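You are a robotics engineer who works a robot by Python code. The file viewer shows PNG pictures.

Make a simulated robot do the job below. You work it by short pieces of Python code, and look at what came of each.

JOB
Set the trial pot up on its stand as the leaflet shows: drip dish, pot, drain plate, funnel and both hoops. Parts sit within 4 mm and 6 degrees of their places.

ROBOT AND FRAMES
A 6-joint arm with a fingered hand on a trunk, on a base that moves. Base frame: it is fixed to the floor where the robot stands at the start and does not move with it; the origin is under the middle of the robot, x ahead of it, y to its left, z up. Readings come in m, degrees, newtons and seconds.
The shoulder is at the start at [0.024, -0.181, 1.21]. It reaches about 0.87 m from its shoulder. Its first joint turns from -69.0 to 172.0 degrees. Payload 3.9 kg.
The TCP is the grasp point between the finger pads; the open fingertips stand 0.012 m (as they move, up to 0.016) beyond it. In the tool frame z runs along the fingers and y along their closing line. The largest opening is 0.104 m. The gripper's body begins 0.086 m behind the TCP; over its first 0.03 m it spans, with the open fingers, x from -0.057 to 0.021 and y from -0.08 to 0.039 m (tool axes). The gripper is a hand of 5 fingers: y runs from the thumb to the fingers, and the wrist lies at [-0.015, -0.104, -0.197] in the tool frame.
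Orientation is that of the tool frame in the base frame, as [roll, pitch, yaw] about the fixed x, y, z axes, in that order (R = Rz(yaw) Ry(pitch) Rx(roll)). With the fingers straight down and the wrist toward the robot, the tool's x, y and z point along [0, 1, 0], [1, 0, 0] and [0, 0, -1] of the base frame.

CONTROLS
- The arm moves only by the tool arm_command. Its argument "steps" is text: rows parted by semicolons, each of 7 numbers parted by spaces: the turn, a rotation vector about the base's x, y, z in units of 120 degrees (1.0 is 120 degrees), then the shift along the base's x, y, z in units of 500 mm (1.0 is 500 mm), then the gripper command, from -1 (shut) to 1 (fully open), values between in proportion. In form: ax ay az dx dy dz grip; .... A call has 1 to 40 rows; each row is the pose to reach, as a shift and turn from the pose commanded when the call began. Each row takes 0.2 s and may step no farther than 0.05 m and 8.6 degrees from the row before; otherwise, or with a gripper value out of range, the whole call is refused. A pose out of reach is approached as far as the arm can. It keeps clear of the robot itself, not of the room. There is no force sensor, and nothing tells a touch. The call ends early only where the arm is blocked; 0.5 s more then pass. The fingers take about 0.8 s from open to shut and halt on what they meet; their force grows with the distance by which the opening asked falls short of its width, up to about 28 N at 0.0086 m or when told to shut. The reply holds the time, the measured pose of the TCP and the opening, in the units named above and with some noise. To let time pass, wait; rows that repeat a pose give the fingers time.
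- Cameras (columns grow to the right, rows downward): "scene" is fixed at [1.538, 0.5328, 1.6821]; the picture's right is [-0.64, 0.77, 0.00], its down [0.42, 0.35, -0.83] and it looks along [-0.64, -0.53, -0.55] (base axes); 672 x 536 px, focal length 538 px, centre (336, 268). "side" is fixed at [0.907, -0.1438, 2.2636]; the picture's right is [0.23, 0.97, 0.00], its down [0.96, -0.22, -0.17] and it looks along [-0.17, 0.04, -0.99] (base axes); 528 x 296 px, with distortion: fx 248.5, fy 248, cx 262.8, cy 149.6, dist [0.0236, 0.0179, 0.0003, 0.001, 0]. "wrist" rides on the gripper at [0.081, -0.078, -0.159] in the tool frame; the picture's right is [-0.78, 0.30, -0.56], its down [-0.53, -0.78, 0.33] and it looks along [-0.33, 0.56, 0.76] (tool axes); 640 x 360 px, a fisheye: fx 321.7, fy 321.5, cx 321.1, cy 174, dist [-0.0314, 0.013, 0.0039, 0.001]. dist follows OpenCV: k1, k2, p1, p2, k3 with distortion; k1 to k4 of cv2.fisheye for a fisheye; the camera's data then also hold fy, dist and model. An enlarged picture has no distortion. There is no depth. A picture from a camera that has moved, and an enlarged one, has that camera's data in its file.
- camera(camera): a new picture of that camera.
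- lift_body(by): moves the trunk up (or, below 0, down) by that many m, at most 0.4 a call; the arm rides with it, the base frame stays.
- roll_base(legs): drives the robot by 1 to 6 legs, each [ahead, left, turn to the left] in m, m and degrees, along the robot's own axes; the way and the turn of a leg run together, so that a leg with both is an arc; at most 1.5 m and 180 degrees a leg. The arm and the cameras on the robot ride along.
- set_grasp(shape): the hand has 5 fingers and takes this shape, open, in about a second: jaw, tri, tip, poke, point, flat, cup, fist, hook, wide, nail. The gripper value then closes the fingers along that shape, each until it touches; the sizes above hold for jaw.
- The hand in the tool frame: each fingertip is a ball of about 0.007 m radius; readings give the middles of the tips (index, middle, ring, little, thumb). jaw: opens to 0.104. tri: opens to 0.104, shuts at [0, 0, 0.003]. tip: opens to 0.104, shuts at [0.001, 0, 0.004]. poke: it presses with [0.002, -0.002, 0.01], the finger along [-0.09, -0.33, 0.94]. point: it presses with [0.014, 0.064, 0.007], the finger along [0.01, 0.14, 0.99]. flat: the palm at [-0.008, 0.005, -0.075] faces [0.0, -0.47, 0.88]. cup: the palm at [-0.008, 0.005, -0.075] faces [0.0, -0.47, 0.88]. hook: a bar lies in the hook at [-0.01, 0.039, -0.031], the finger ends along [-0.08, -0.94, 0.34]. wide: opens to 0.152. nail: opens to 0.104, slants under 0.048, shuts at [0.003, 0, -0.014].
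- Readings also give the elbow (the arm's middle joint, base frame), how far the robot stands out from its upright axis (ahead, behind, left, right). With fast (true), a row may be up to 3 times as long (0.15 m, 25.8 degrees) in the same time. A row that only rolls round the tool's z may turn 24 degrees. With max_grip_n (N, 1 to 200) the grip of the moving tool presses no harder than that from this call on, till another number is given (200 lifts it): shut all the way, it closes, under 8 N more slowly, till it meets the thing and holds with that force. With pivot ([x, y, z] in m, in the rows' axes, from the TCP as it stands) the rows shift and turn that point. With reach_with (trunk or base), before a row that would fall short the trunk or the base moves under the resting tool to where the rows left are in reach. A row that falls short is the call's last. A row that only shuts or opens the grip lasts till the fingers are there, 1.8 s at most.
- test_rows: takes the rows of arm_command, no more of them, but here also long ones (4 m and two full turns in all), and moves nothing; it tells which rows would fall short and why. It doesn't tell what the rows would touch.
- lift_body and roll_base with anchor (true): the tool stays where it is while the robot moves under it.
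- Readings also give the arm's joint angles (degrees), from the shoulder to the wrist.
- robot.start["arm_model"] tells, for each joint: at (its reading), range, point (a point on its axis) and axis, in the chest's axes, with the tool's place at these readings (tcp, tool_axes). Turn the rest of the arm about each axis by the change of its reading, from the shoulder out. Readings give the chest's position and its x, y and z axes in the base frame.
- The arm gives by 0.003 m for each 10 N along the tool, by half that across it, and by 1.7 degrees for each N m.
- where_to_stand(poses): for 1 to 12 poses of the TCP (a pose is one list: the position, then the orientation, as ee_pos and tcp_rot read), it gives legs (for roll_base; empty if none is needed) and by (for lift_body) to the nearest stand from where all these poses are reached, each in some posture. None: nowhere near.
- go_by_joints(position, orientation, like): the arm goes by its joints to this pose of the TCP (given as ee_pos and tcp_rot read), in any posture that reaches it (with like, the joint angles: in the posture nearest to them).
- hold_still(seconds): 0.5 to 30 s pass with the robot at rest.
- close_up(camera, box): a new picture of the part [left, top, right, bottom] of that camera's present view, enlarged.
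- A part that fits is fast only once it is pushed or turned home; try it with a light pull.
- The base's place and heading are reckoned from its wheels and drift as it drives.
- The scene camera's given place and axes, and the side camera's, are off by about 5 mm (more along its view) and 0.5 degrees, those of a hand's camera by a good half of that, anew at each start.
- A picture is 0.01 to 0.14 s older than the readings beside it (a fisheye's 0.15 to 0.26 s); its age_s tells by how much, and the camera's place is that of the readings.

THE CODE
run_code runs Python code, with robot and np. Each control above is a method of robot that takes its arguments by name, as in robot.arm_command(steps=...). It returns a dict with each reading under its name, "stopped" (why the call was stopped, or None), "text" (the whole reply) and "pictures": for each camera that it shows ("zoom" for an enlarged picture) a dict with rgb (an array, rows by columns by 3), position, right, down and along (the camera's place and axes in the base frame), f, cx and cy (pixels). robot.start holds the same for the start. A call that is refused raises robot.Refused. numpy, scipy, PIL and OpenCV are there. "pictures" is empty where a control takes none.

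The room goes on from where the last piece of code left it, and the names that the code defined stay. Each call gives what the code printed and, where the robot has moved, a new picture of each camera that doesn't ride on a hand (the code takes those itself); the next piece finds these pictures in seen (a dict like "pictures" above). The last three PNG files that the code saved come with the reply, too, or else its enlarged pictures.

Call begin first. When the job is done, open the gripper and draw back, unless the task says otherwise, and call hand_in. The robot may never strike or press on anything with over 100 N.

Request:
begin()

```text
The code runs in /workdir/runs/start0.
time: 0.0
ee_pos: [0.2974, -0.5826, 1.3166]
tcp_rot: [180.0, -0.1, 90.0]
opening: 0.1037
shape: jaw
fingertips: [[0.0061, 0.0581, 0.0022], [-0.0117, 0.059, 0.0039], [-0.0278, 0.0585, 0.0004], [-0.0428, 0.0575, -0.0192], [-0.0005, -0.0593, 0.0019]]
joint angles: [44.9, 108.6, 0.0, 88.9, 108.4, -95.1, -1.2]
elbow: [-0.0228, -0.4942, 1.3098]
trunk travel left (down, up): [-0.315, 0.142]
robot x, y, heading: [-0.0006, -0.0004, -0.0]
stands out: [0.374, 0.284, 0.284, 0.644]
chest position: [-0.0158, -0.0045, 1.2121]
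chest axes: [[0.9985, 0.0002, -0.0541], [0.0, 1.0, 0.0044], [0.0541, -0.0044, 0.9985]]
at 0 s; pictures: scene, side
```

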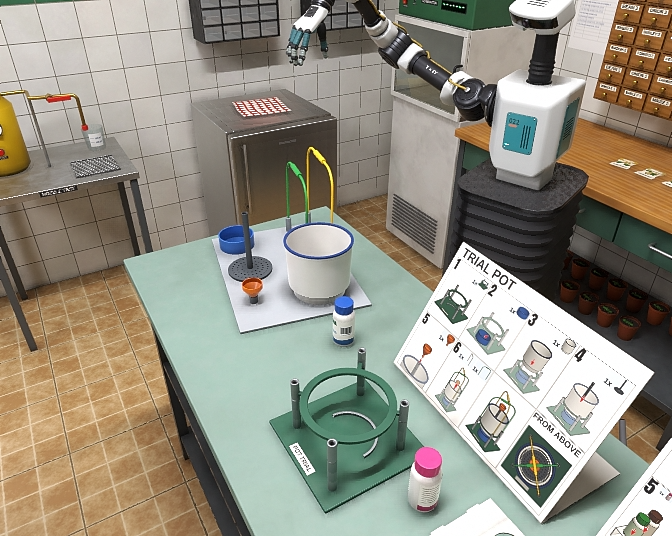

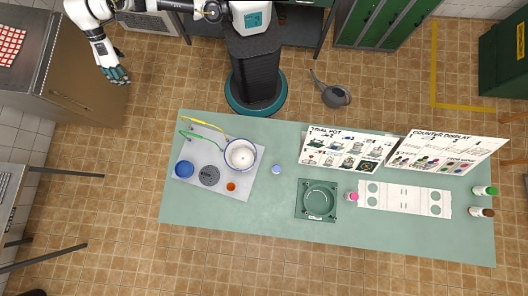

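```python
from PIL import Image
import json
print({k:v for k,v in robot.start.items() if k not in('pictures','text')})
def save(p,name):
    Image.fromarray(np.asarray(p['rgb']).astype(np.uint8)).save(name)
r=robot.close_up(camera='scene',box=[390,235,660,525])
print(r['text']); print({k:v for k,v in r['pictures']['zoom'].items() if k!='rgb'}, r['pictures']['zoom']['rgb'].shape)
save(r['pictures']['zoom'],'leaf.png')
r=robot.close_up(camera='scene',box=[200,135,390,335])
save(r['pictures']['zoom'],'tray.png')
r=robot.close_up(camera='scene',box=[260,335,450,525])
save(r['pictures']['zoom'],'stand.png')
```

```text
{'stopped': None, 'time': 0.0, 'ee_pos': [0.2974, -0.5826, 1.3166], 'tcp_rot': [180.0, -0.1, 90.0], 'opening': 0.1037, 'shape': 'jaw', 'fingertips': [[0.0061, 0.0581, 0.0022], [-0.0117, 0.059, 0.0039], [-0.0278, 0.0585, 0.0004], [-0.0428, 0.0575, -0.0192], [-0.0005, -0.0593, 0.0019]], 'joint angles': [44.9, 108.6, 0.0, 88.9, 108.4, -95.1, -1.2], 'elbow': [-0.0228, -0.4942, 1.3098], 'trunk travel left (down, up)': [-0.315, 0.142], 'robot x, y, heading': [-0.0006, -0.0004, -0.0], 'stands out': [0.374, 0.284, 0.284, 0.644], 'chest position': [-0.0158, -0.0045, 1.2121], 'chest axes': [[0.9985, 0.0002, -0.0541], [0.0, 1.0, 0.0044], [0.0541, -0.0044, 0.9985]], 'arm_model': {'at': [44.88, 108.61, 0.0, 88.92, 108.37, -95.11, -1.15], 'range': [[-66.0, 170.0], [-23.0, 147.0], [0.0, 0.0], [2.0, 144.0], [-164.0, 164.0], [-115.0, 115.0], [-172.0, 172.0]], 'point': [[0.0402, -0.1062, 0.0016], [0.0402, -0.1759, 0.0019], [0.0178, -0.2699, 0.0247], [-0.0132, -0.4891, 0.0992], [0.0479, -0.5189, 0.1745], [0.1921, -0.5837, 0.3204], [0.2275, -0.584, 0.2783]], 'axis': [[-0.0002, -1.0, 0.0044], [-0.7087, -0.0029, -0.7055], [0.0, 0.0, 0.0], [-0.6685, 0.3223, 0.6703], [0.7044, -0.0149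, 0.7097], [-0.0159, -0.9999, -0.0053], [0.644, -0.0062, -0.765]], 'slides': [False, False, False, False, False, False, False], 'tcp': [0.3071, -0.5702, 0.129], 'tool_axes': [[0.0004, 1.0, -0.0077], [0.9985, 0.0, 0.054], [0.054, -0.0077, -0.9985]]}}
1.85 times; it has an f, cx and cy of its own
{'position': array([1.538 , 0.5328, 1.6821]), 'right': array([-0.6413,  0.7673,  0.    ]), 'down': array([ 0.4233,  0.3537, -0.8341]), 'along': array([-0.64  , -0.5349, -0.5516]), 'f': 995.3, 'cx': 51.0, 'cy': 61.0, 'age_s': 0.093} (536, 672, 3)
at 0 s; pictures: leaf.png, tray.png, stand.png
```

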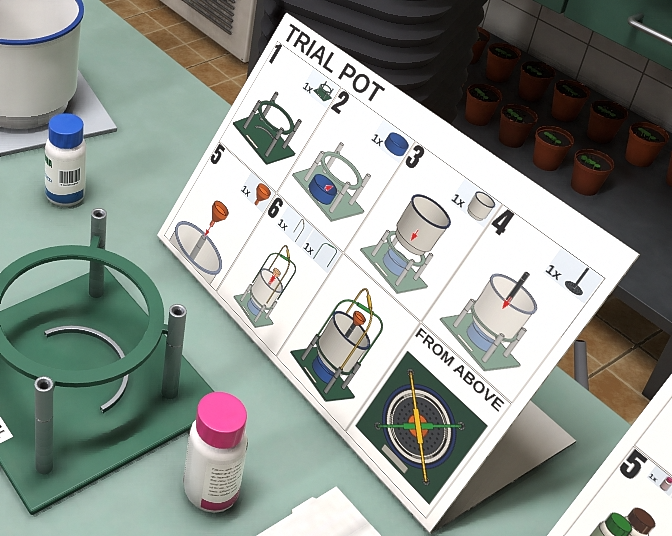

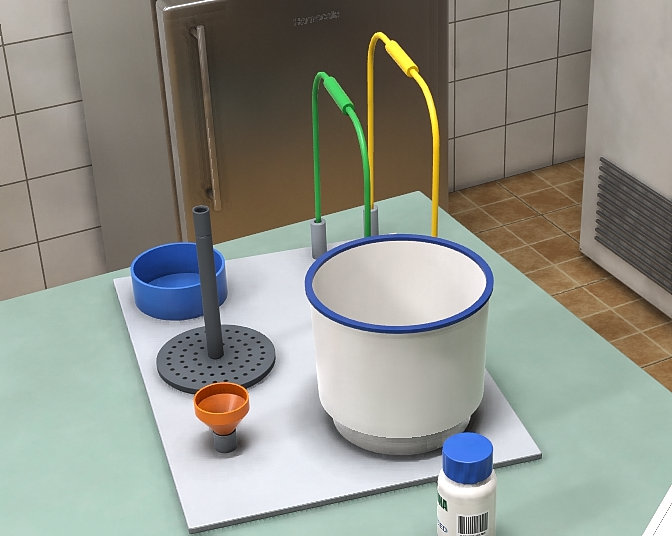

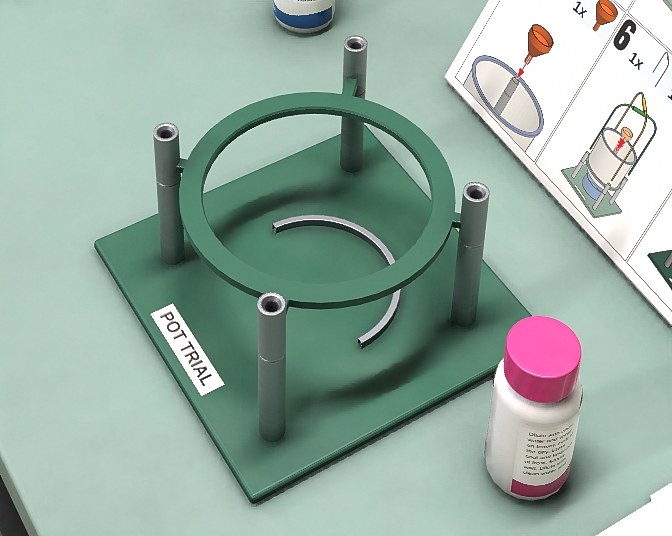

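```python
r=robot.close_up(camera='scene',box=[420,245,532,360]); save(r['pictures']['zoom'],'l1.png')
r=robot.close_up(camera='scene',box=[390,310,520,440]); save(r['pictures']['zoom'],'l2.png')
r=robot.close_up(camera='scene',box=[470,390,590,510]); save(r['pictures']['zoom'],'l3.png')
```

```text
at 0 s; pictures: l1.png, l2.png, l3.png
```

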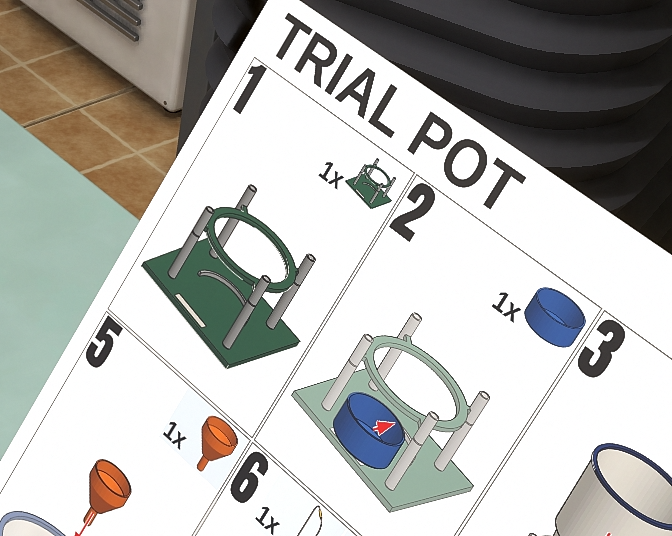

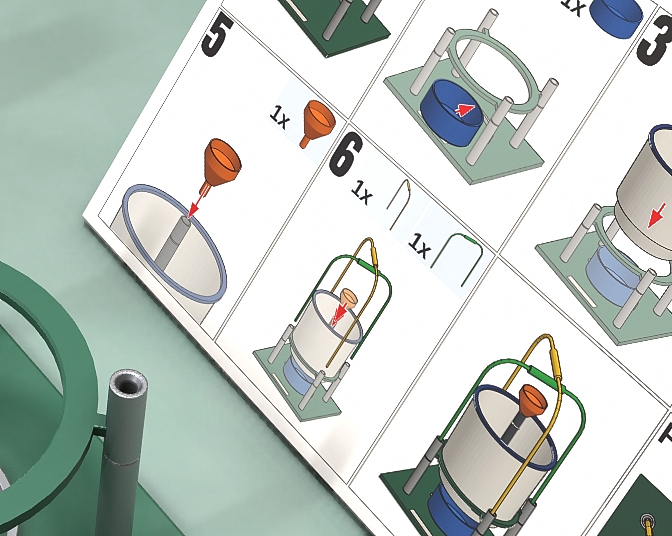

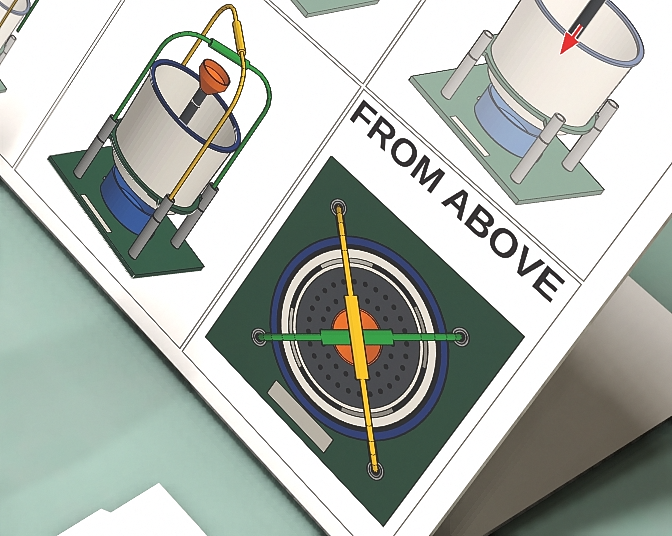

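```python
r=robot.close_up(camera='scene',box=[500,320,640,450]); save(r['pictures']['zoom'],'l4.png')
r=robot.close_up(camera='side',box=[165,105,290,210]); save(r['pictures']['zoom'],'s1.png'); print(r['text'],{k:v for k,v in r['pictures']['zoom'].items() if k!='rgb'})
r=robot.close_up(camera='side',box=[285,120,400,230]); save(r['pictures']['zoom'],'s2.png')
```

```text
2.82 times; it has an f, cx and cy of its own {'position': array([ 0.907 , -0.1438,  2.2636]), 'right': array([0.2274, 0.9738, 0.    ]), 'down': array([ 0.9597, -0.2241, -0.1694]), 'along': array([-0.165 ,  0.0385, -0.9855]), 'f': 700.9, 'cx': 363.1, 'cy': 125.9, 'age_s': 0.107}
at 0 s; pictures: l4.png, s1.png, s2.png
```

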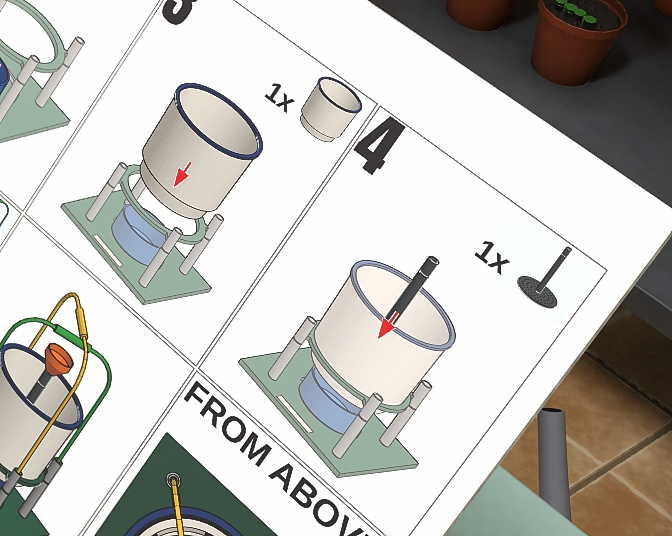

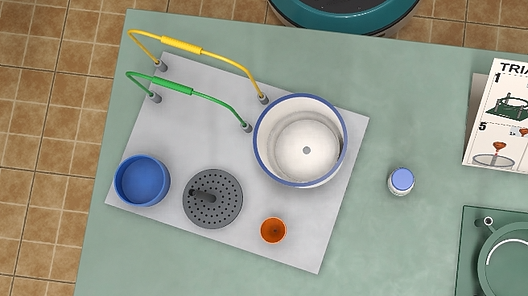

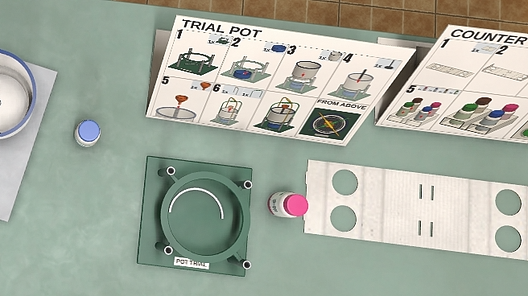

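```python
import cv2
from scipy.spatial.transform import Rotation as Rot
from scipy.optimize import least_squares
P={}
def cu(name,cam,box):
    r=robot.close_up(camera=cam,box=box); p=r['pictures']['zoom']; P[name]=p; save(p,name+'.png'); return p
def ray(p,u,v):
    if 'dist' in p and p.get('dist') is not None:
        K=np.array([[p['f'],0,p['cx']],[0,p.get('fy',p['f']),p['cy']],[0,0,1.]])
        D=np.array(p['dist'],float)
        if len(D)==4: xy=cv2.fisheye.undistortPoints(np.array([[[u,v]]],float),K,D)[0,0]
        else: xy=cv2.undistortPoints(np.array([[[u,v]]],float),K,D)[0,0]
    else: xy=np.array([(u-p['cx'])/p['f'],(v-p['cy'])/p['f']])
    d=np.array(p['right'])*xy[0]+np.array(p['down'])*xy[1]+np.array(p['along'])
    return np.array(p['position'],float),d/np.linalg.norm(d)
def proj(p,X):
    X=np.atleast_2d(np.array(X,float))-np.array(p['position'])
    c=np.stack([X@np.array(p['right']),X@np.array(p['down']),X@np.array(p['along'])],1)
    if 'dist' in p and p.get('dist') is not None:
        K=np.array([[p['f'],0,p['cx']],[0,p.get('fy',p['f']),p['cy']],[0,0,1.]])
        D=np.array(p['dist'],float)
        if len(D)==4: return cv2.fisheye.projectPoints(c[:,None,:],np.zeros(3),np.zeros(3),K,D)[0][:,0]
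        return cv2.projectPoints(c[:,None,:],np.zeros(3),np.zeros(3),K,D)[0][:,0]
    return np.stack([p['cx']+p['f']*c[:,0]/c[:,2],p['cy']+p['f']*c[:,1]/c[:,2]],1)
def tri(*obs):
    A=np.zeros((3,3));b=np.zeros(3);rs=[]
    for p,u,v in obs:
        o,d=ray(p,u,v);M=np.eye(3)-np.outer(d,d);A+=M;b+=M@o;rs.append((o,M))
    X=np.linalg.solve(A,b)
    return X,[round(float(np.linalg.norm(M@(X-o))),4) for o,M in rs]
def onz(p,u,v,z):
    o,d=ray(p,u,v); return o+d*(z-o[2])/d[2]
np.set_printoptions(precision=4,suppress=True)
cu('s_stand','side',[280,172,356,228])
cu('c_stand','scene',[260,335,450,525])
cu('s_tray','side',[165,110,270,205])
print({k:v for k,v in robot.start['pictures']['side'].items() if k!='rgb'})
for k in P: print(k,{a:b for a,b in P[k].items() if a in('f','cx','cy')})
```

```text
{'position': array([ 0.907 , -0.1438,  2.2636]), 'right': array([0.2274, 0.9738, 0.    ]), 'down': array([ 0.9597, -0.2241, -0.1694]), 'along': array([-0.165 ,  0.0385, -0.9855]), 'f': 248.5, 'cx': 262.8, 'cy': 149.6, 'fy': 248.0, 'dist': array([0.0236, 0.0179, 0.0003, 0.001 , 0.    ]), 'model': 'radial', 'age_s': 0.107}
s_stand {'f': 1314.0, 'cx': -26.3, 'cy': -118.2}
c_stand {'f': 1519.2, 'cx': 282.4, 'cy': -189.0}
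s_tray {'f': 774.0, 'cx': 404.6, 'cy': 123.4}
at 0 s; pictures: s_stand.png, c_stand.png, s_tray.png
```

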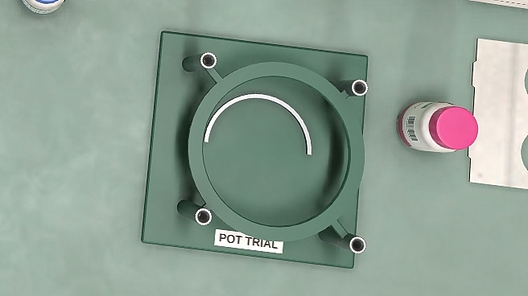

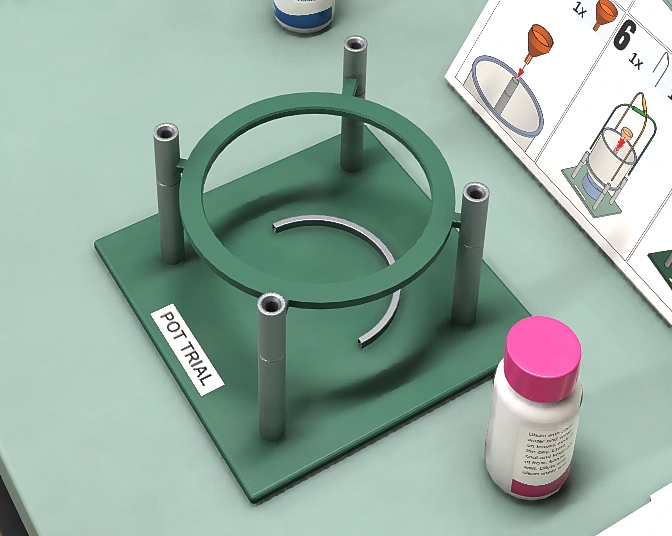

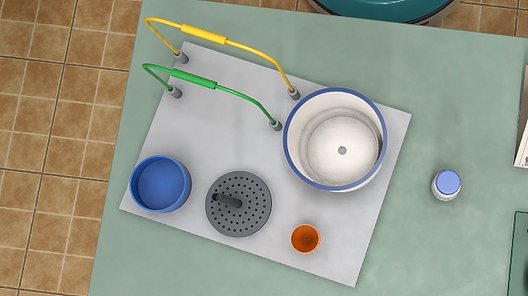

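```python
cu('c_tray','scene',[200,135,390,335])
S=P['s_stand'];C=P['c_stand']
posts=[]
for a,b in [((355,43),(208,61)),((477,191),(359,88)),((271,303),(357,244)),((167,131),(203,216))]:
    X,e=tri((C,*a),(S,*b)); posts.append(X); print('post',X,e)
posts=np.array(posts); print(posts.mean(0), np.linalg.norm(posts[0]-posts[2]),np.linalg.norm(posts[1]-posts[3]))
for a,b in [((95,243),(141,241)),((252,498),(353,267)),((273,226),(206,141)),((360,342),(309,154))]:
    print('base',tri((C,*a),(S,*b)))
S=P['s_tray'];C=P['c_tray']
for n,a,b in [('trayc',(113,279),(119,208)),('trayc',(190,528),(355,287)),('trayc',(541,455),(411,114)),('pot top',(399,283),(335,139)),('dish top',(179,265),(159,183)),('tube top',(201,209),(215,197)),('plate c',(216,355),(238,203)),('funnel top',(222,400),(305,238)),('green sleeve',(338,94),(193,79)),('yellow sleeve',(401,57),(204,35)),('gsock',(318,223),(175,90)),('ysock',(372,208),(180,55)),('bottle top',(468,447),(449,182))]:
    print(n,tri((C,*a),(S,*b)))
C=robot.start['pictures']['scene'];S=robot.start['pictures']['side']
for n,a,b in [('leaf tl',(464,241),(310,125)),('leaf tr',(654,372),(400,139)),('leaf bl',(394,364),(298,163)),('leaf br',(542,522),(372,173)),('pink top',(428,458),(354,196)),('tab',(124,260),(159,222)),('tab',(326,207),(179,109))]:
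    print(n,tri((C,*a),(S,*b)))
```

```text
post [0.9176 0.0826 0.9903] [0.0037, 0.0037]
post [0.9746 0.2176 0.9897] [0.0028, 0.0028]
post [1.1146 0.1756 0.9884] [0.0038, 0.0038]
post [1.0569 0.0412 0.9893] [0.0038, 0.0038]
[1.0159 0.1293 0.9894] 0.2178384578779754 0.19461917534484888
base (array([ 1.0808, -0.0097,  0.8689]), [0.0041, 0.0041])
base (array([1.1546, 0.1948, 0.8713]), [0.0041, 0.0041])
base (array([0.998 , 0.0791, 0.8785]), [0.0047, 0.0047])
base (array([1.0343, 0.1802, 0.8773]), [0.0037, 0.0037])
trayc (array([ 0.7132, -0.6261,  0.8746]), [0.007, 0.007])
trayc (array([ 0.9429, -0.2444,  0.8739]), [0.0055, 0.0055])
trayc (array([ 0.6629, -0.0777,  0.8707]), [0.0049, 0.0049])
pot top (array([ 0.7018, -0.2147,  1.0207]), [0.005, 0.005])
dish top (array([ 0.6915, -0.5364,  0.9161]), [0.0064, 0.0064])
tube top (array([ 0.754 , -0.4159,  1.0485]), [0.0054, 0.0054])
plate c (array([ 0.7534, -0.4152,  0.8841]), [0.0066, 0.0066])
funnel top (array([ 0.8422, -0.3064,  0.9261]), [0.0057, 0.0057])
green sleeve (array([ 0.5778, -0.4016,  1.1108]), [0.0057, 0.0057])
yellow sleeve (array([ 0.5237, -0.366 ,  1.1421]), [0.0053, 0.0053])
gsock (array([ 0.5373, -0.4786,  0.9235]), [0.0075, 0.0075])
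ysock (array([ 0.4752, -0.457 ,  0.9244]), [0.0054, 0.0054])
bottle top (array([ 0.8083, -0.0477,  0.9786]), [0.0048, 0.0048])
leaf tl (array([0.6574, 0.1377, 1.134 ]), [0.0054, 0.0054])
leaf tr (array([0.8139, 0.5242, 1.1331]), [0.0023, 0.0023])
leaf bl (array([0.7965, 0.083 , 0.867 ]), [0.0049, 0.0049])
leaf br (array([0.9426, 0.471 , 0.8652]), [0.0035, 0.0035])
pink top (array([1.0316, 0.3008, 0.9719]), [0.0032, 0.0032])
tab (array([ 0.9391, -0.7296,  0.8692]), [0.0082, 0.0082])
tab (array([ 0.3297, -0.5147,  0.8675]), [0.0042, 0.0042])
at 0 s; pictures: c_tray.png
```

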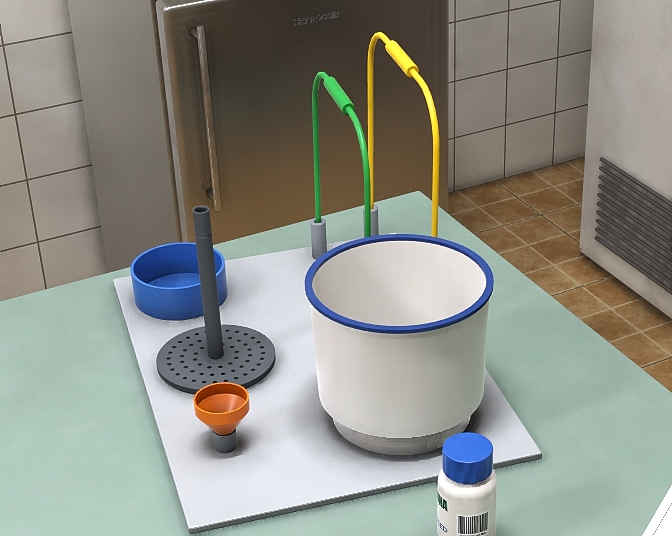

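```python
r=robot.camera(camera='wrist'); P['w0']=r['pictures']['wrist']; save(P['w0'],'w0.png')
print({k:v for k,v in P['w0'].items() if k!='rgb'})
cu('c_hand','scene',[250,0,400,100]); cu('s_hand','side',[55,0,175,100])
```

```text
{'position': array([ 0.2199, -0.4994,  1.4766]), 'right': array([ 0.2957, -0.7765,  0.5564]), 'down': array([-0.7767, -0.5345, -0.3332]), 'along': array([ 0.5562, -0.3336, -0.7611]), 'f': 321.7, 'cx': 321.1, 'cy': 174.0, 'fy': 321.5, 'dist': array([-0.0314,  0.013 ,  0.0039,  0.001 ]), 'model': 'fisheye', 'age_s': 0.207}
at 0 s; pictures: w0.png, c_hand.png, s_hand.png
```

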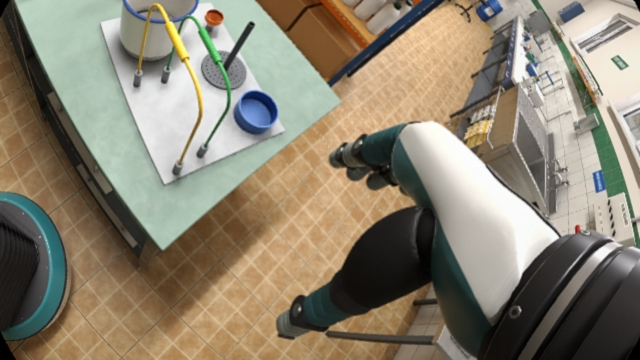

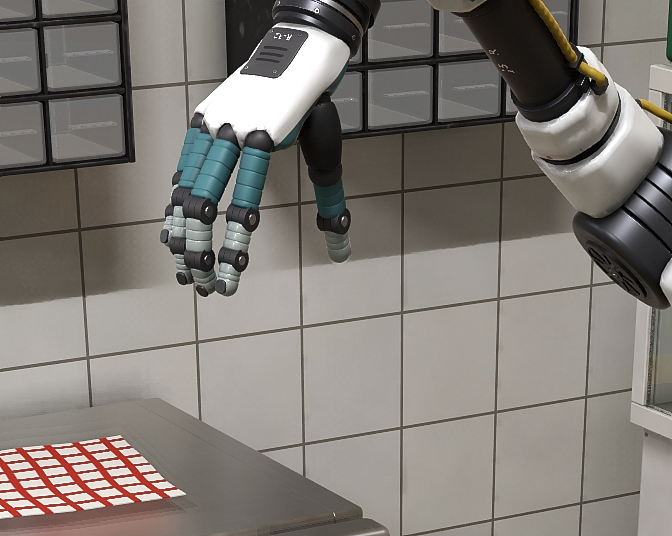

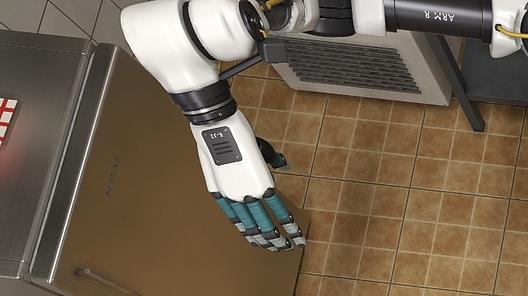

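```python
cu('c_dish','scene',[205,200,317,312]); cu('c_pot','scene',[265,205,377,317]); cu('c_hoops','scene',[250,140,362,250])
for k in ['c_dish','c_pot','c_hoops']: print(k,{a:b for a,b in P[k].items() if a in('f','cx','cy')})
```

```text
c_dish {'f': 2577.2, 'cx': 694.9, 'cy': 325.4}
c_pot {'f': 2577.2, 'cx': 407.8, 'cy': 301.5}
c_hoops {'f': 2624.1, 'cx': 482.2, 'cy': 623.7}
at 0 s; pictures: c_dish.png, c_pot.png, c_hoops.png
```

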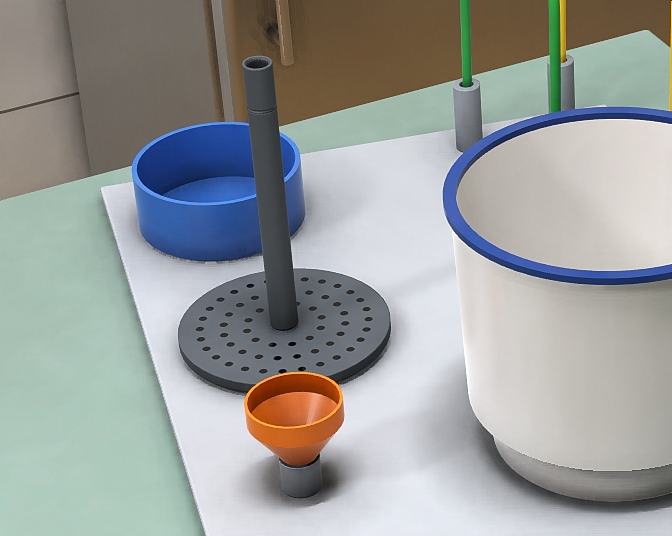

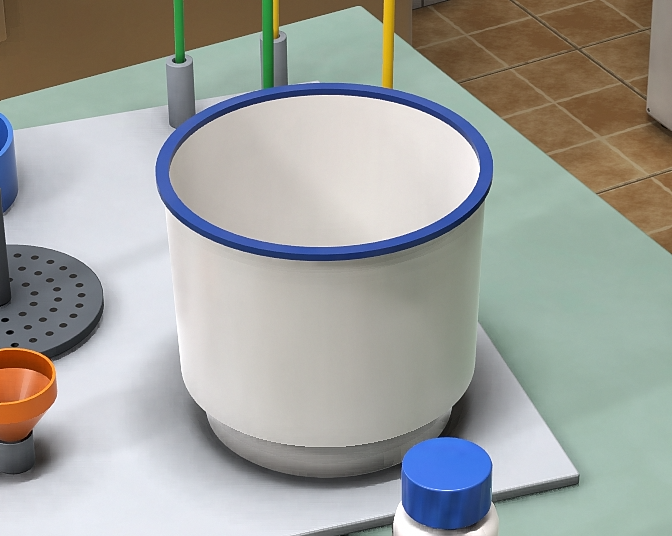

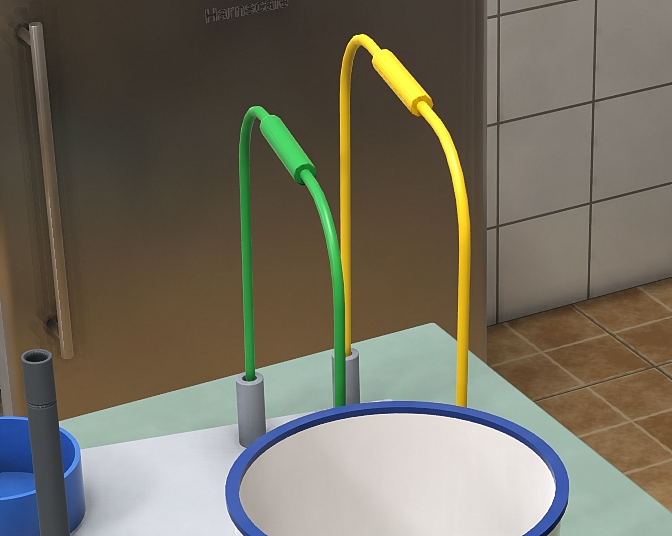

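```python
cu('s_dish','side',[168,150,256,199]); cu('s_pot','side',[196,131,284,180]); cu('s_hoops','side',[166,108,254,157])
for k in ['s_dish','s_pot','s_hoops']: print(k,{a:b for a,b in P[k].items() if a in('f','cx','cy')})
```

```text
s_dish {'f': 1495.0, 'cx': 568.6, 'cy': -1.8}
s_pot {'f': 1492.2, 'cx': 400.7, 'cy': 112.4}
s_hoops {'f': 1495.0, 'cx': 580.8, 'cy': 251.0}
at 0 s; pictures: s_dish.png, s_pot.png, s_hoops.png
```

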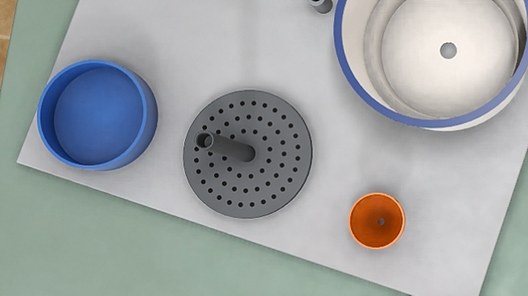

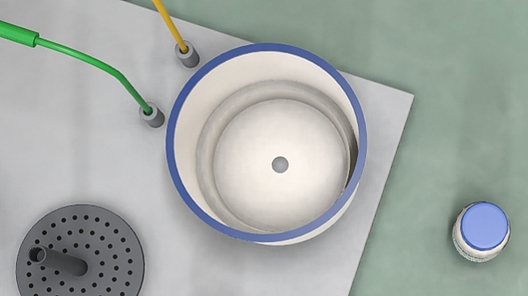

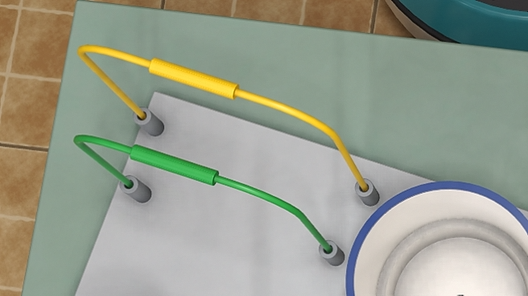

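```python
AM=robot.start['arm_model']
q0=np.array(AM['at']);QR=np.array(AM['range']);JP=np.array(AM['point']);JA=np.array(AM['axis'])
act=[0,1,3,4,5,6]
for i in act: JA[i]/=np.linalg.norm(JA[i])
T0=np.array(AM['tcp']);R0=np.array(AM['tool_axes']).T
U,_,Vt=np.linalg.svd(R0);R0=U@Vt
def rod(a,t):
    K=np.array([[0,-a[2],a[1]],[a[2],0,-a[0]],[-a[1],a[0],0]]);return np.eye(3)+np.sin(t)*K+(1-np.cos(t))*K@K
def fk(q):
    R=np.eye(3);t=np.zeros(3);pts=[];ax=[]
    for i in act:
        pts.append(R@JP[i]+t);ax.append(R@JA[i])
        Ri=rod(JA[i],np.radians(q[i]-q0[i]));ti=JP[i]-Ri@JP[i]
        t=R@ti+t;R=R@Ri
    return R@T0+t,R@R0,np.array(pts),np.array(ax)
def ik(p,R,qi,it=60):
    q=np.array(qi,float).copy()
    for _ in range(it):
        t,Rt,pts,ax=fk(q)
        e=np.r_[p-t,0.3*Rot.from_matrix(R@Rt.T).as_rotvec()]
        if np.linalg.norm(e)<1e-4: break
        J=np.vstack([np.cross(ax,t-pts).T,0.3*ax.T])
        dq=J.T@np.linalg.solve(J@J.T+1e-4*np.eye(6),e)
        m=np.abs(dq).max()
        if m>0.3:dq*=0.3/m
        q[act]+=np.degrees(dq);q=np.clip(q,QR[:,0],QR[:,1])
    return q,np.linalg.norm(e)
def Rz(a): return rod(np.array([0,0,1.]),np.radians(a))
def Rdown(ydir,tilt=0,lean=0):
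    # fingers down, tool y (thumb->fingers) at azimuth ydir; tilt>0: fingers point forward along y
    R=Rz(ydir)@np.array([[0,1,0],[1,0,0],[0,0,-1.]])
    return R@rod(np.array([1.,0,0]),np.radians(-tilt))@rod(np.array([0,1.,0]),np.radians(lean))
CP0=np.array(robot.start['chest position']);CR0=np.array(robot.start['chest axes']).T
def chest(bx,by,h,lift):
    return Rz(h)@CP0+np.array([bx,by,lift]),Rz(h)@CR0
uu=np.array([0.943,-0.334,0]);vv=np.array([0.334,0.943,0])
S=P['s_hoops'];C=P['c_hoops']
for n,a in [('g1',(127,184)),('g2',(330,250)),('y1',(145,118)),('y2',(366,188))]: print(n,onz(S,*a,0.92))
print(Rdown(0,20)[:,2])
poses={'dish':((0.69,-0.536,0.90),-20),'pot':((0.70,-0.215,1.0),-10),'plate':((0.754,-0.416,1.02),-20),'funnel':((0.842,-0.306,0.92),-20),
'g':((0.578,-0.40,1.11),-31),'y':((0.524,-0.366,1.14),-31),'yup':((0.524,-0.366,1.22),-31),
'S_dish':((1.016,0.129,0.89),20),'S_plate':((1.016,0.129,1.28),20),'S_g':((1.016,0.129,1.22),25),'S_y':((1.016,0.129,1.25),-65),'S_y2':((1.016,0.129,1.25),115)}
def solve(b,p,R,seeds):
    cp,cr=chest(*b);best=None
    for s in seeds:
        q,e=ik(cr.T@(np.array(p)-cp),cr.T@R,s)
        if e<1e-3: 
            return q,(cr@fk(q)[2].T).T+cp
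    return None,None
seeds=[q0,[45,45,0,60,90,-60,0],[70,20,0,60,90,-60,0],[20,80,0,60,120,-60,0]]
for h in [-20,10,30,50]:
  for v in [0.1,0.25]:
    b=0.17*uu+v*vv
    print('h',h,'v',v,b[:2])
    for n,(p,yd) in poses.items():
        out=[]
        for lift in [-0.1,0,0.14]:
            q,pts=solve((b[0],b[1],h,lift),p,Rdown(yd),seeds[:2])
            out.append('-' if q is None else str(np.round(q[act]).astype(int).tolist()))
        print('  ',n,*out)
```

```text
g1 [ 0.5264 -0.4832  0.92  ]
g2 [ 0.6291 -0.3139  0.92  ]
y1 [ 0.4686 -0.4559  0.92  ]
y2 [ 0.58   -0.2701  0.92  ]
[ 0.342   0.     -0.9397]
h -20 v 0.1 [0.1937 0.0375]
   dish [58, 18, 69, 17, -88, -6] [50, 17, 64, 17, -75, -8] [49, 14, 41, 18, -51, -14]
   pot - - -
   plate [72, 1, 67, 1, -99, 0] [60, 1, 70, 1, -91, 0] [49, 1, 64, 1, -73, 0]
   funnel [70, -13, 48, -12, -79, 9] [62, -13, 44, -13, -67, 10] -
   g - - [-37, 143, 121, 30, -28, 125]
   y - - -
   yup - - [-11, 139, 138, 59, -36, 100]
   S_dish - - -
   S_plate - - -
   S_g - - -
   S_y - - -
   S_y2 - - -
h -20 v 0.25 [0.2438 0.179 ]
   dish [81, 29, 22, 23, -69, -29] - -
   pot - [42, 1, 105, 7, -108, -6] [28, 1, 98, 7, -86, -8]
   plate [78, 17, 52, 13, -92, -10] [66, 18, 58, 16, -85, -9] [55, 17, 50, 18, -67, -12]
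   funnel [70, 3, 49, 2, -80, -2] [63, 2, 45, 2, -68, -2] -
   g [-7, 142, 101, 122, -37, 29] [48, 42, 106, 38, -111, 18] [25, 44, 108, 36, -90, 21]
   y [10, 134, 112, 112, -49, 36] [11, 107, 123, 81, -61, 50] -
   yup - [10, 129, 115, 105, -50, 40] [15, 82, 125, 64, -79, 46]
   S_dish - - -
   S_plate - - -
   S_g - - -
   S_y - - -
   S_y2 - - -
h 10 v 0.1 [0.1937 0.0375]
   dish - - [-7, 59, 76, 46, -39, 27]
   pot [-5, 128, 133, 69, -47, 87] [-22, 119, 133, 44, -48, 101] [8, 21, 119, 6, -89, 27]
   plate [41, 60, 100, 44, -102, 30] [17, 70, 104, 49, -81, 42] [-43, 109, 97, 37, -26, 96]
   funnel [47, 27, 87, 9, -98, 21] [37, 26, 84, 9, -85, 24] [30, 22, 69, 5, -63, 25]
   g - - -
   y - - -
   yup [56, 111, 125, 100, -109, 63] - -
   S_dish - - -
   S_plate - - -
   S_g - - -
   S_y - - -
   S_y2 - - -
h 10 v 0.25 [0.2438 0.179 ]
   dish - - [19, 61, 32, 78, -42, -30]
   pot - - -
   plate - - -
   funnel [34, 55, 89, 38, -87, 25] [23, 52, 85, 35, -74, 26] [21, 40, 69, 26, -56, 20]
   g - - -
   y - - -
   yup - - -
   S_dish [75, -2, 34, 4, -69, -8] [75, -2, 15, 5, -51, -10] -
   S_plate - - [99, -2, 12, 5, -71, -8]
   S_g - - [87, -2, 28, 8, -75, -13]
   S_y - - -
   S_y2 - - -
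h 30 v 0.1 [0.1937 0.0375]
   dish - - -
   pot - - -
   plate - - -
   funnel - - [-9, 58, 87, 25, -54, 62]
   g - - -
   y - - -
   yup - - -
   S_dish - - -
   S_plate - - -
   S_g - - -
   S_y - - -
   S_y2 - - -
h 30 v 0.25 [0.2438 0.179 ]
   dish - - -
   pot - - -
   plate - - -
   funnel - - -
   g - - -
   y - - -
   yup - - -
   S_dish [55, 23, 69, 16, -86, 0] [47, 22, 64, 17, -73, 0] [48, 18, 38, 17, -48, -6]
   S_plate - [104, 18, 33, 2, -96, -8] [75, 22, 63, 12, -98, -3]
   S_g - [90, 21, 49, 10, -100, -10] [67, 24, 67, 18, -94, -6]
   S_y - - [97, 9, 4, -38, -94, 83]
   S_y2 - - -
h 50 v 0.1 [0.1937 0.0375]
   dish - - -
   pot - - -
   plate - - -
   funnel - - -
   g - - -
   y - - -
   yup - - -
   S_dish [56, 35, 59, 16, -80, 10] [49, 33, 53, 16, -67, 11] -
   S_plate - - [-41, 146, 58, 144, -38, 19]
   S_g - [98, 31, 32, 1, -90, -6] [-46, 143, 61, 147, -30, 12]
   S_y - - -
   S_y2 - - -
h 50 v 0.25 [0.2438 0.179 ]
   dish [128, 112, 34, -3, -85, -54] [132, 116, 23, -3, -72, -59] -
   pot - - -
   plate - - -
   funnel - - -
   g - - -
   y - - -
   yup - - -
   S_dish [3, 82, 92, 61, -59, 38] [7, 64, 86, 46, -59, 31] [14, 46, 66, 35, -48, 17]
   S_plate [-25, 145, 29, 149, -77, -3] [-7, 132, 69, 122, -58, 17] [48, 64, 86, 46, -98, 18]
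   S_g [-12, 138, 56, 137, -64, 2] [-3, 123, 79, 112, -55, 19] [26, 77, 90, 62, -79, 23]
   S_y - [-35, 147, 52, 118, -89, 97] [-37, 140, 73, 110, -76, 116]
   S_y2 - - -
at 0 s; pictures: none, as the robot has not moved
```

```python
import time
ST={'r':robot.start,'grip':1.0}
def upd(r):
    if 'ee_pos' in r: ST['r']=r
    if r.get('stopped'): print('STOPPED:',r['stopped'])
    return r
def cur():
    r=ST['r'];return np.array(r['ee_pos']),Rot.from_euler('xyz',r['tcp_rot'],degrees=True).as_matrix()
def show():
    r=ST['r'];print('t',r['time'],'pos',r['ee_pos'],'rot',r['tcp_rot'],'open',r['opening'],'q',r['joint angles'],'elbow',r['elbow'],'base',r['robot x, y, heading'],'trunk',r['trunk travel left (down, up)'])
def rows_rel(segs,step=0.03,astep=6,grip=None,hold=0):
    # segs: list of (shift, rotation matrix) relative to the pose at call start
    g=ST['grip'] if grip is None else grip
    rows=[];p0=np.zeros(3);r0=Rot.identity()
    for d,R in segs:
        d=np.array(d,float);r1=Rot.identity() if R is None else Rot.from_matrix(R)
        dv=(r1*r0.inv()).as_rotvec()
        n=max(1,int(np.ceil(max(np.linalg.norm(d-p0)/step,np.degrees(np.linalg.norm(dv))/astep)-1e-6)))
        for i in range(1,n+1):
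            p=p0+(d-p0)*i/n;rv=(Rot.from_rotvec(dv*i/n)*r0).as_rotvec()
            rows.append(list(np.degrees(rv)/120)+list(p/0.5)+[g])
        p0=d;r0=r1
    rows+= [rows[-1]]*hold
    return rows
def txt(rows): return '; '.join(' '.join('%.5f'%x for x in r) for r in rows)
def rel(d=(0,0,0),R=None,step=0.03,astep=6,hold=0,**kw):
    return upd(robot.arm_command(steps=txt(rows_rel([(d,R)],step,astep,hold=hold)),**kw))
def goto(p=None,R=None,step=0.03,astep=6,**kw):
    p0,Rc=cur()
    return rel(np.zeros(3) if p is None else np.array(p)-p0,None if R is None else R@Rc.T,step,astep,**kw)
def test(p=None,R=None):
    p0,Rc=cur()
    rows=rows_rel([(np.zeros(3) if p is None else np.array(p)-p0,None if R is None else R@Rc.T)],0.04,8)
    return robot.test_rows(steps=txt(rows))['text']
def grip(g,n=1,**kw):
    ST['grip']=g
    return upd(robot.arm_command(steps=txt([[0]*6+[g]]*n),**kw))
def gw(w,full=0.104): return 2*w/full-1
print(test((0.30,-0.58,1.2),Rdown(-48)))
```

```text
would fall short: row 1, 2, 3, 4, 5, 6, 7 (row 1: joint 5 at its end (1 is at the shoulder); short by 0.003 m and 1.0 degrees; the last pose is in reach with the trunk moved by -0.1 m; with reach_with the robot looks for a place from which the rows are in reach)
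fingertips at the last pose, as now bent (base frame): [[0.344, -0.617, 1.199], [0.332, -0.629, 1.198], [0.319, -0.64, 1.202], [0.307, -0.649, 1.221], [0.261, -0.534, 1.2]]
at 0 s; pictures: scene, side
```

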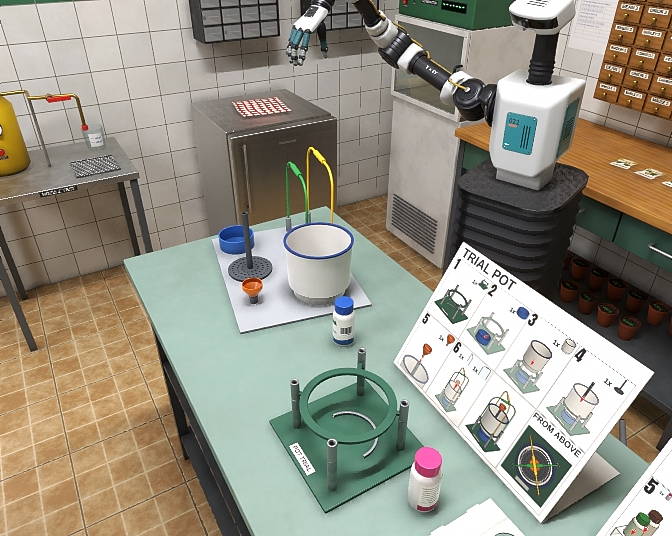

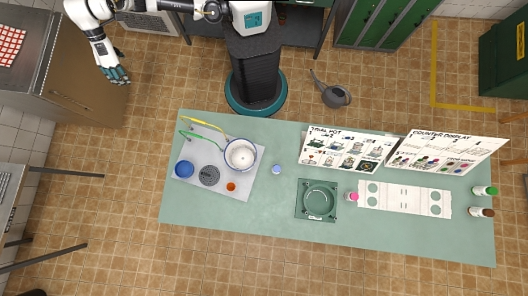

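```python
def rodb(a,t):
    K=np.array([[0,-a[2],a[1]],[a[2],0,-a[0]],[-a[1],a[0],0]]);return np.eye(3)+np.sin(t)[:,None,None]*K+(1-np.cos(t))[:,None,None]*(K@K)
def fkb(Q):
    N=len(Q);R=np.tile(np.eye(3),(N,1,1));t=np.zeros((N,3));pts=[];ax=[]
    for i in act:
        pts.append(R@JP[i]+t);ax.append(R@JA[i])
        Ri=rodb(JA[i],np.radians(Q[:,i]-q0[i]));ti=JP[i]-Ri@JP[i]
        t=np.einsum('nij,nj->ni',R,ti)+t;R=R@Ri
    return R@T0+t,R@R0,np.stack(pts,1),np.stack(ax,1)
def ikb(Pt,Rt,Q,it=40):
    Q=np.array(Q,float).copy()
    for _ in range(it):
        t,R,pts,ax=fkb(Q)
        e=np.concatenate([Pt-t,0.3*Rot.from_matrix(Rt@R.transpose(0,2,1)).as_rotvec()],1)
        J=np.concatenate([np.cross(ax,t[:,None]-pts),0.3*ax],2).transpose(0,2,1)
        dq=np.einsum('nji,nj->ni',J,np.linalg.solve(J@J.transpose(0,2,1)+1e-4*np.eye(6),e[...,None])[...,0])
        m=np.abs(dq).max(1,keepdims=True);dq*=np.minimum(1,0.4/np.maximum(m,1e-9))
        Q[:,act]+=np.degrees(dq);Q=np.clip(Q,QR[:,0],QR[:,1])
    return Q,np.linalg.norm(e,axis=1)
SEEDS=np.array([q0,[50,20,0,60,15,-80,0],[20,65,0,85,50,-65,30],[-20,135,0,70,130,-60,10],[60,70,0,60,80,-90,-60],[20,110,0,80,80,-80,90]],float)
def allik(ps,Rs,cp,cr):
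    ps=np.array(ps,float);Rs=np.array(Rs);n=len(ps);k=len(SEEDS)
    Q,e=ikb(np.repeat((ps-cp)@cr,k,0),np.repeat(cr.T@Rs,k,0),np.tile(SEEDS,(n,1)))
    mg=np.minimum(Q-QR[:,0],QR[:,1]-Q)[:,act].min(1);mg[e>1e-3]=-1
    return Q.reshape(n,k,7),mg.reshape(n,k)
t=time.time()
xs=np.arange(0.3,0.81,0.1);ys=np.arange(-0.7,0.11,0.1)
for dz in [-0.3,-0.15,0.0]:
    print('TCP height rel chest',dz)
    for x in xs[::-1]:
        line=[]
        for y in ys[::-1]:
            yw=np.arange(-120,91,15)
            Q,mg=allik([(x,y,CP0[2]+dz)]*len(yw),[Rdown(a) for a in yw],CP0,CR0)
            ok=yw[mg.max(1)>5]
            line.append('%9s'%('' if len(ok)==0 else '%d:%d%s'%(ok.min(),ok.max(),'' if len(ok)==(ok.max()-ok.min())/15+1 else '*')))
        print('x=%.1f'%x,'|'.join(line))
print('y',ys[::-1],time.time()-t)
```

```text
TCP height rel chest -0.3
x=0.8          |         |         |         |         |         |         |         |         
x=0.7          |    30:45|   -30:60|   -60:45|   -60:30|   -60:15|         |         |         
x=0.6          |    60:90|    15:90|   -90:75|  -105:90|  -120:60|  -105:30|  -75:-15|         
x=0.5          |         |    30:45|   -30:60|   -75:75|   -75:75|   -90:60|  -120:30|  -90:-15
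x=0.4          |         |         |     0:90|   -60:90|  -75:90*| -120:75*| -120:60*| -120:15*
x=0.3          |         |         |         |         |         |-120:-120|    75:90| -120:45*
TCP height rel chest -0.15
x=0.8          |         |         |         |         |         |         |         |         
x=0.7          |    45:60|   -15:60|   -60:45|   -75:30|   -60:15|         |         |         
x=0.6          |         |    15:15|    -60:0|   -60:30|   -75:45|  -105:30|    -75:0|         
x=0.5          |         |         |         |     0:45|   -45:45|   -75:45|  -105:30|  -90:-15
x=0.4          |         |         |         |    60:75|  -75:75*| -120:60*| -120:45*| -120:15*
x=0.3          |         |         |         |         |         |         |    90:90|         
TCP height rel chest 0.0
x=0.8          |         |         |         |         |         |         |         |         
x=0.7          |    30:30|   -30:45|   -45:30|   -45:15|  -30:-15|         |         |         
x=0.6          |         |         |         |         |         |   -90:15|  -45:-45|         
x=0.5          |         |         |         |         |         |   -45:15|  -105:15|  -75:-45
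x=0.4          |         |         |         |     0:30|   -45:45|  -90:45*| -120:30*|   -120:0
x=0.3          |         |         |    75:75|    75:75|    90:90| -120:90*|    60:60| -120:15*
y [ 0.1 -0.  -0.1 -0.2 -0.3 -0.4 -0.5 -0.6 -0.7] 11.795219898223877
at 0 s; pictures: none, as the robot has not moved
```

```python
r=upd(robot.lift_body(by=0.135));show();print(r['chest position'],r['chest axes'])
print(test((0.42,-0.56,1.28),Rdown(-48)))
def chestnow():
    r=ST['r'];U,_,Vt=np.linalg.svd(np.array(r['chest axes']).T);return np.array(r['chest position']),U@Vt
cp,cr=chestnow();t,R,pts,ax=fk(np.array(r['joint angles']));print(cr@t+cp)
Q,mg=allik([(0.42,-0.56,1.28)],[Rdown(-48)],cp,cr);print(Q.round(),mg)
```

```text
t 2.2 pos [0.2989, -0.584, 1.4514] rot [180.0, -0.2, 90.1] open 0.1037 q [37.0, 110.9, 0.0, 88.0, 110.8, -90.7, -2.0] elbow [-0.0387, -0.4901, 1.4619] base [-0.0006, -0.0004, -0.0] trunk [-0.45, 0.007]
[-0.0299, -0.0066, 1.3469] [[1.0, 0.0, 0.0001], [0.0, 1.0, 0.0048], [-0.0001, -0.0048, 1.0]]
would fall short: row 2, 3, 4, 5, 6, 7 (row 2: the arm can't take that pose from this posture; short by 0.019 m and 4.0 degrees; another posture of the arm reaches the last pose; with reach_with the robot looks for a place from which the rows are in reach)
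fingertips at the last pose, as now bent (base frame): [[0.462, -0.596, 1.279], [0.45, -0.608, 1.278], [0.438, -0.619, 1.282], [0.425, -0.627, 1.301], [0.38, -0.512, 1.28]]
[ 0.2982 -0.5767  1.4548]
[[[   9.  100.    0.  108.   68.  -80.   67.]
  [  37.   65.    0.  105.   40. -111.   47.]
  [   9.  100.    0.  108.   68.  -80.   67.]
  [   9.  100.    0.  108.   68.  -80.   67.]
  [   9.  100.    0.  108.   68.  -80.   67.]
  [  37.   65.    0.  105.   40. -111.   47.]]] [[34.523   4.3494 34.523  34.523  34.523   4.3494]]
at 2 s; pictures: scene, side
```

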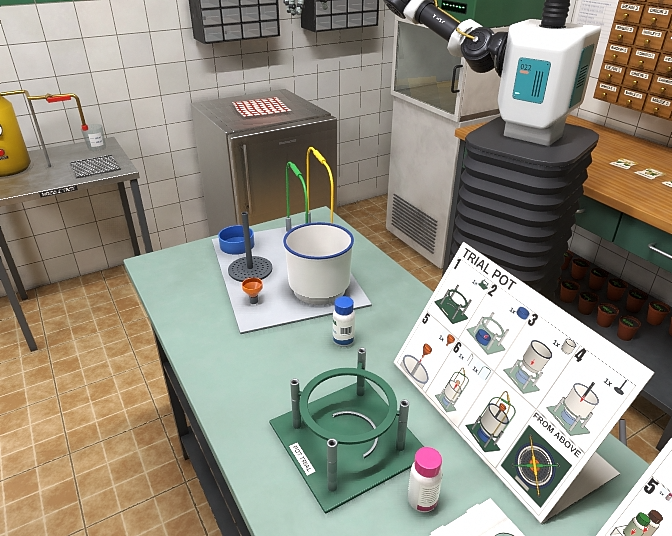

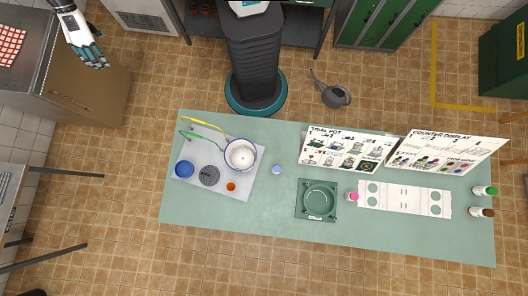

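```python
def eul(R): return [float(x) for x in Rot.from_matrix(R).as_euler('xyz',degrees=True)]
def gj(p,R,like=None):
    kw={} if like is None else {'like':[float(x) for x in like]}
    r=upd(robot.go_by_joints(position=[float(x) for x in p],orientation=eul(R),**kw));show();return r
FIX={'scene':robot.start['pictures']['scene'],'side':robot.start['pictures']['side']}
def look(name,cam,X,zoom=6,du=0,dv=0):
    p=FIX[cam];u,v=proj(p,X)[0];H,W=p['rgb'].shape[:2];w=W/zoom/2;h=H/zoom/2
    u=np.clip(u+du,w,W-w);v=np.clip(v+dv,h,H-h)
    q=cu(name,cam,[int(round(u-w)),int(round(v-h)),int(round(u+w)),int(round(v+h))]);q['state']={k:v for k,v in ST['r'].items() if k not in('pictures','text')};q['cam']=cam
    return q
def tips():
    p,R=cur();return np.array(ST['r']['fingertips'])@R.T+p
def mark(p,X,name,col=(255,0,0),r=3):
    im=np.ascontiguousarray(p['rgb']).astype(np.uint8).copy()
    for u,v in proj(p,X): cv2.circle(im,(int(round(u*16)),int(round(v*16))),r*16,col,1,cv2.LINE_AA,4)
    Image.fromarray(im).save(name)
gj((0.42,-0.56,1.28),Rdown(-48),[9,100,0,108,68,-80,67])
p,R=cur()
q=look('h1','scene',p+[0,0,0.07],5);mark(q,tips(),'h1.png')
grip(-0.9,2);print(ST['r']['opening'],ST['r']['fingertips'])
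q=look('h2','scene',p+[0,0,0.07],5);mark(q,tips(),'h2.png')
q=look('h3','side',p+[0,0,0.05],4);mark(q,tips(),'h3.png')
```

```text
t 5.2 pos [0.4208, -0.5601, 1.2797] rot [180.0, 0.1, 42.1] open 0.1036 q [8.7, 100.7, 0.0, 109.0, 68.6, -80.2, 68.2] elbow [0.0297, -0.506, 1.4147] base [-0.0006, -0.0004, -0.0] trunk [-0.45, 0.007]
0.0047 [[0.0059, 0.0087, 0.004], [-0.0112, 0.0093, 0.0039], [-0.0273, 0.0107, 0.0006], [-0.0428, 0.0119, -0.0124], [-0.0005, -0.0089, 0.003]]
at 8 s; pictures: scene, side, h1.png, h2.png, h3.png
```

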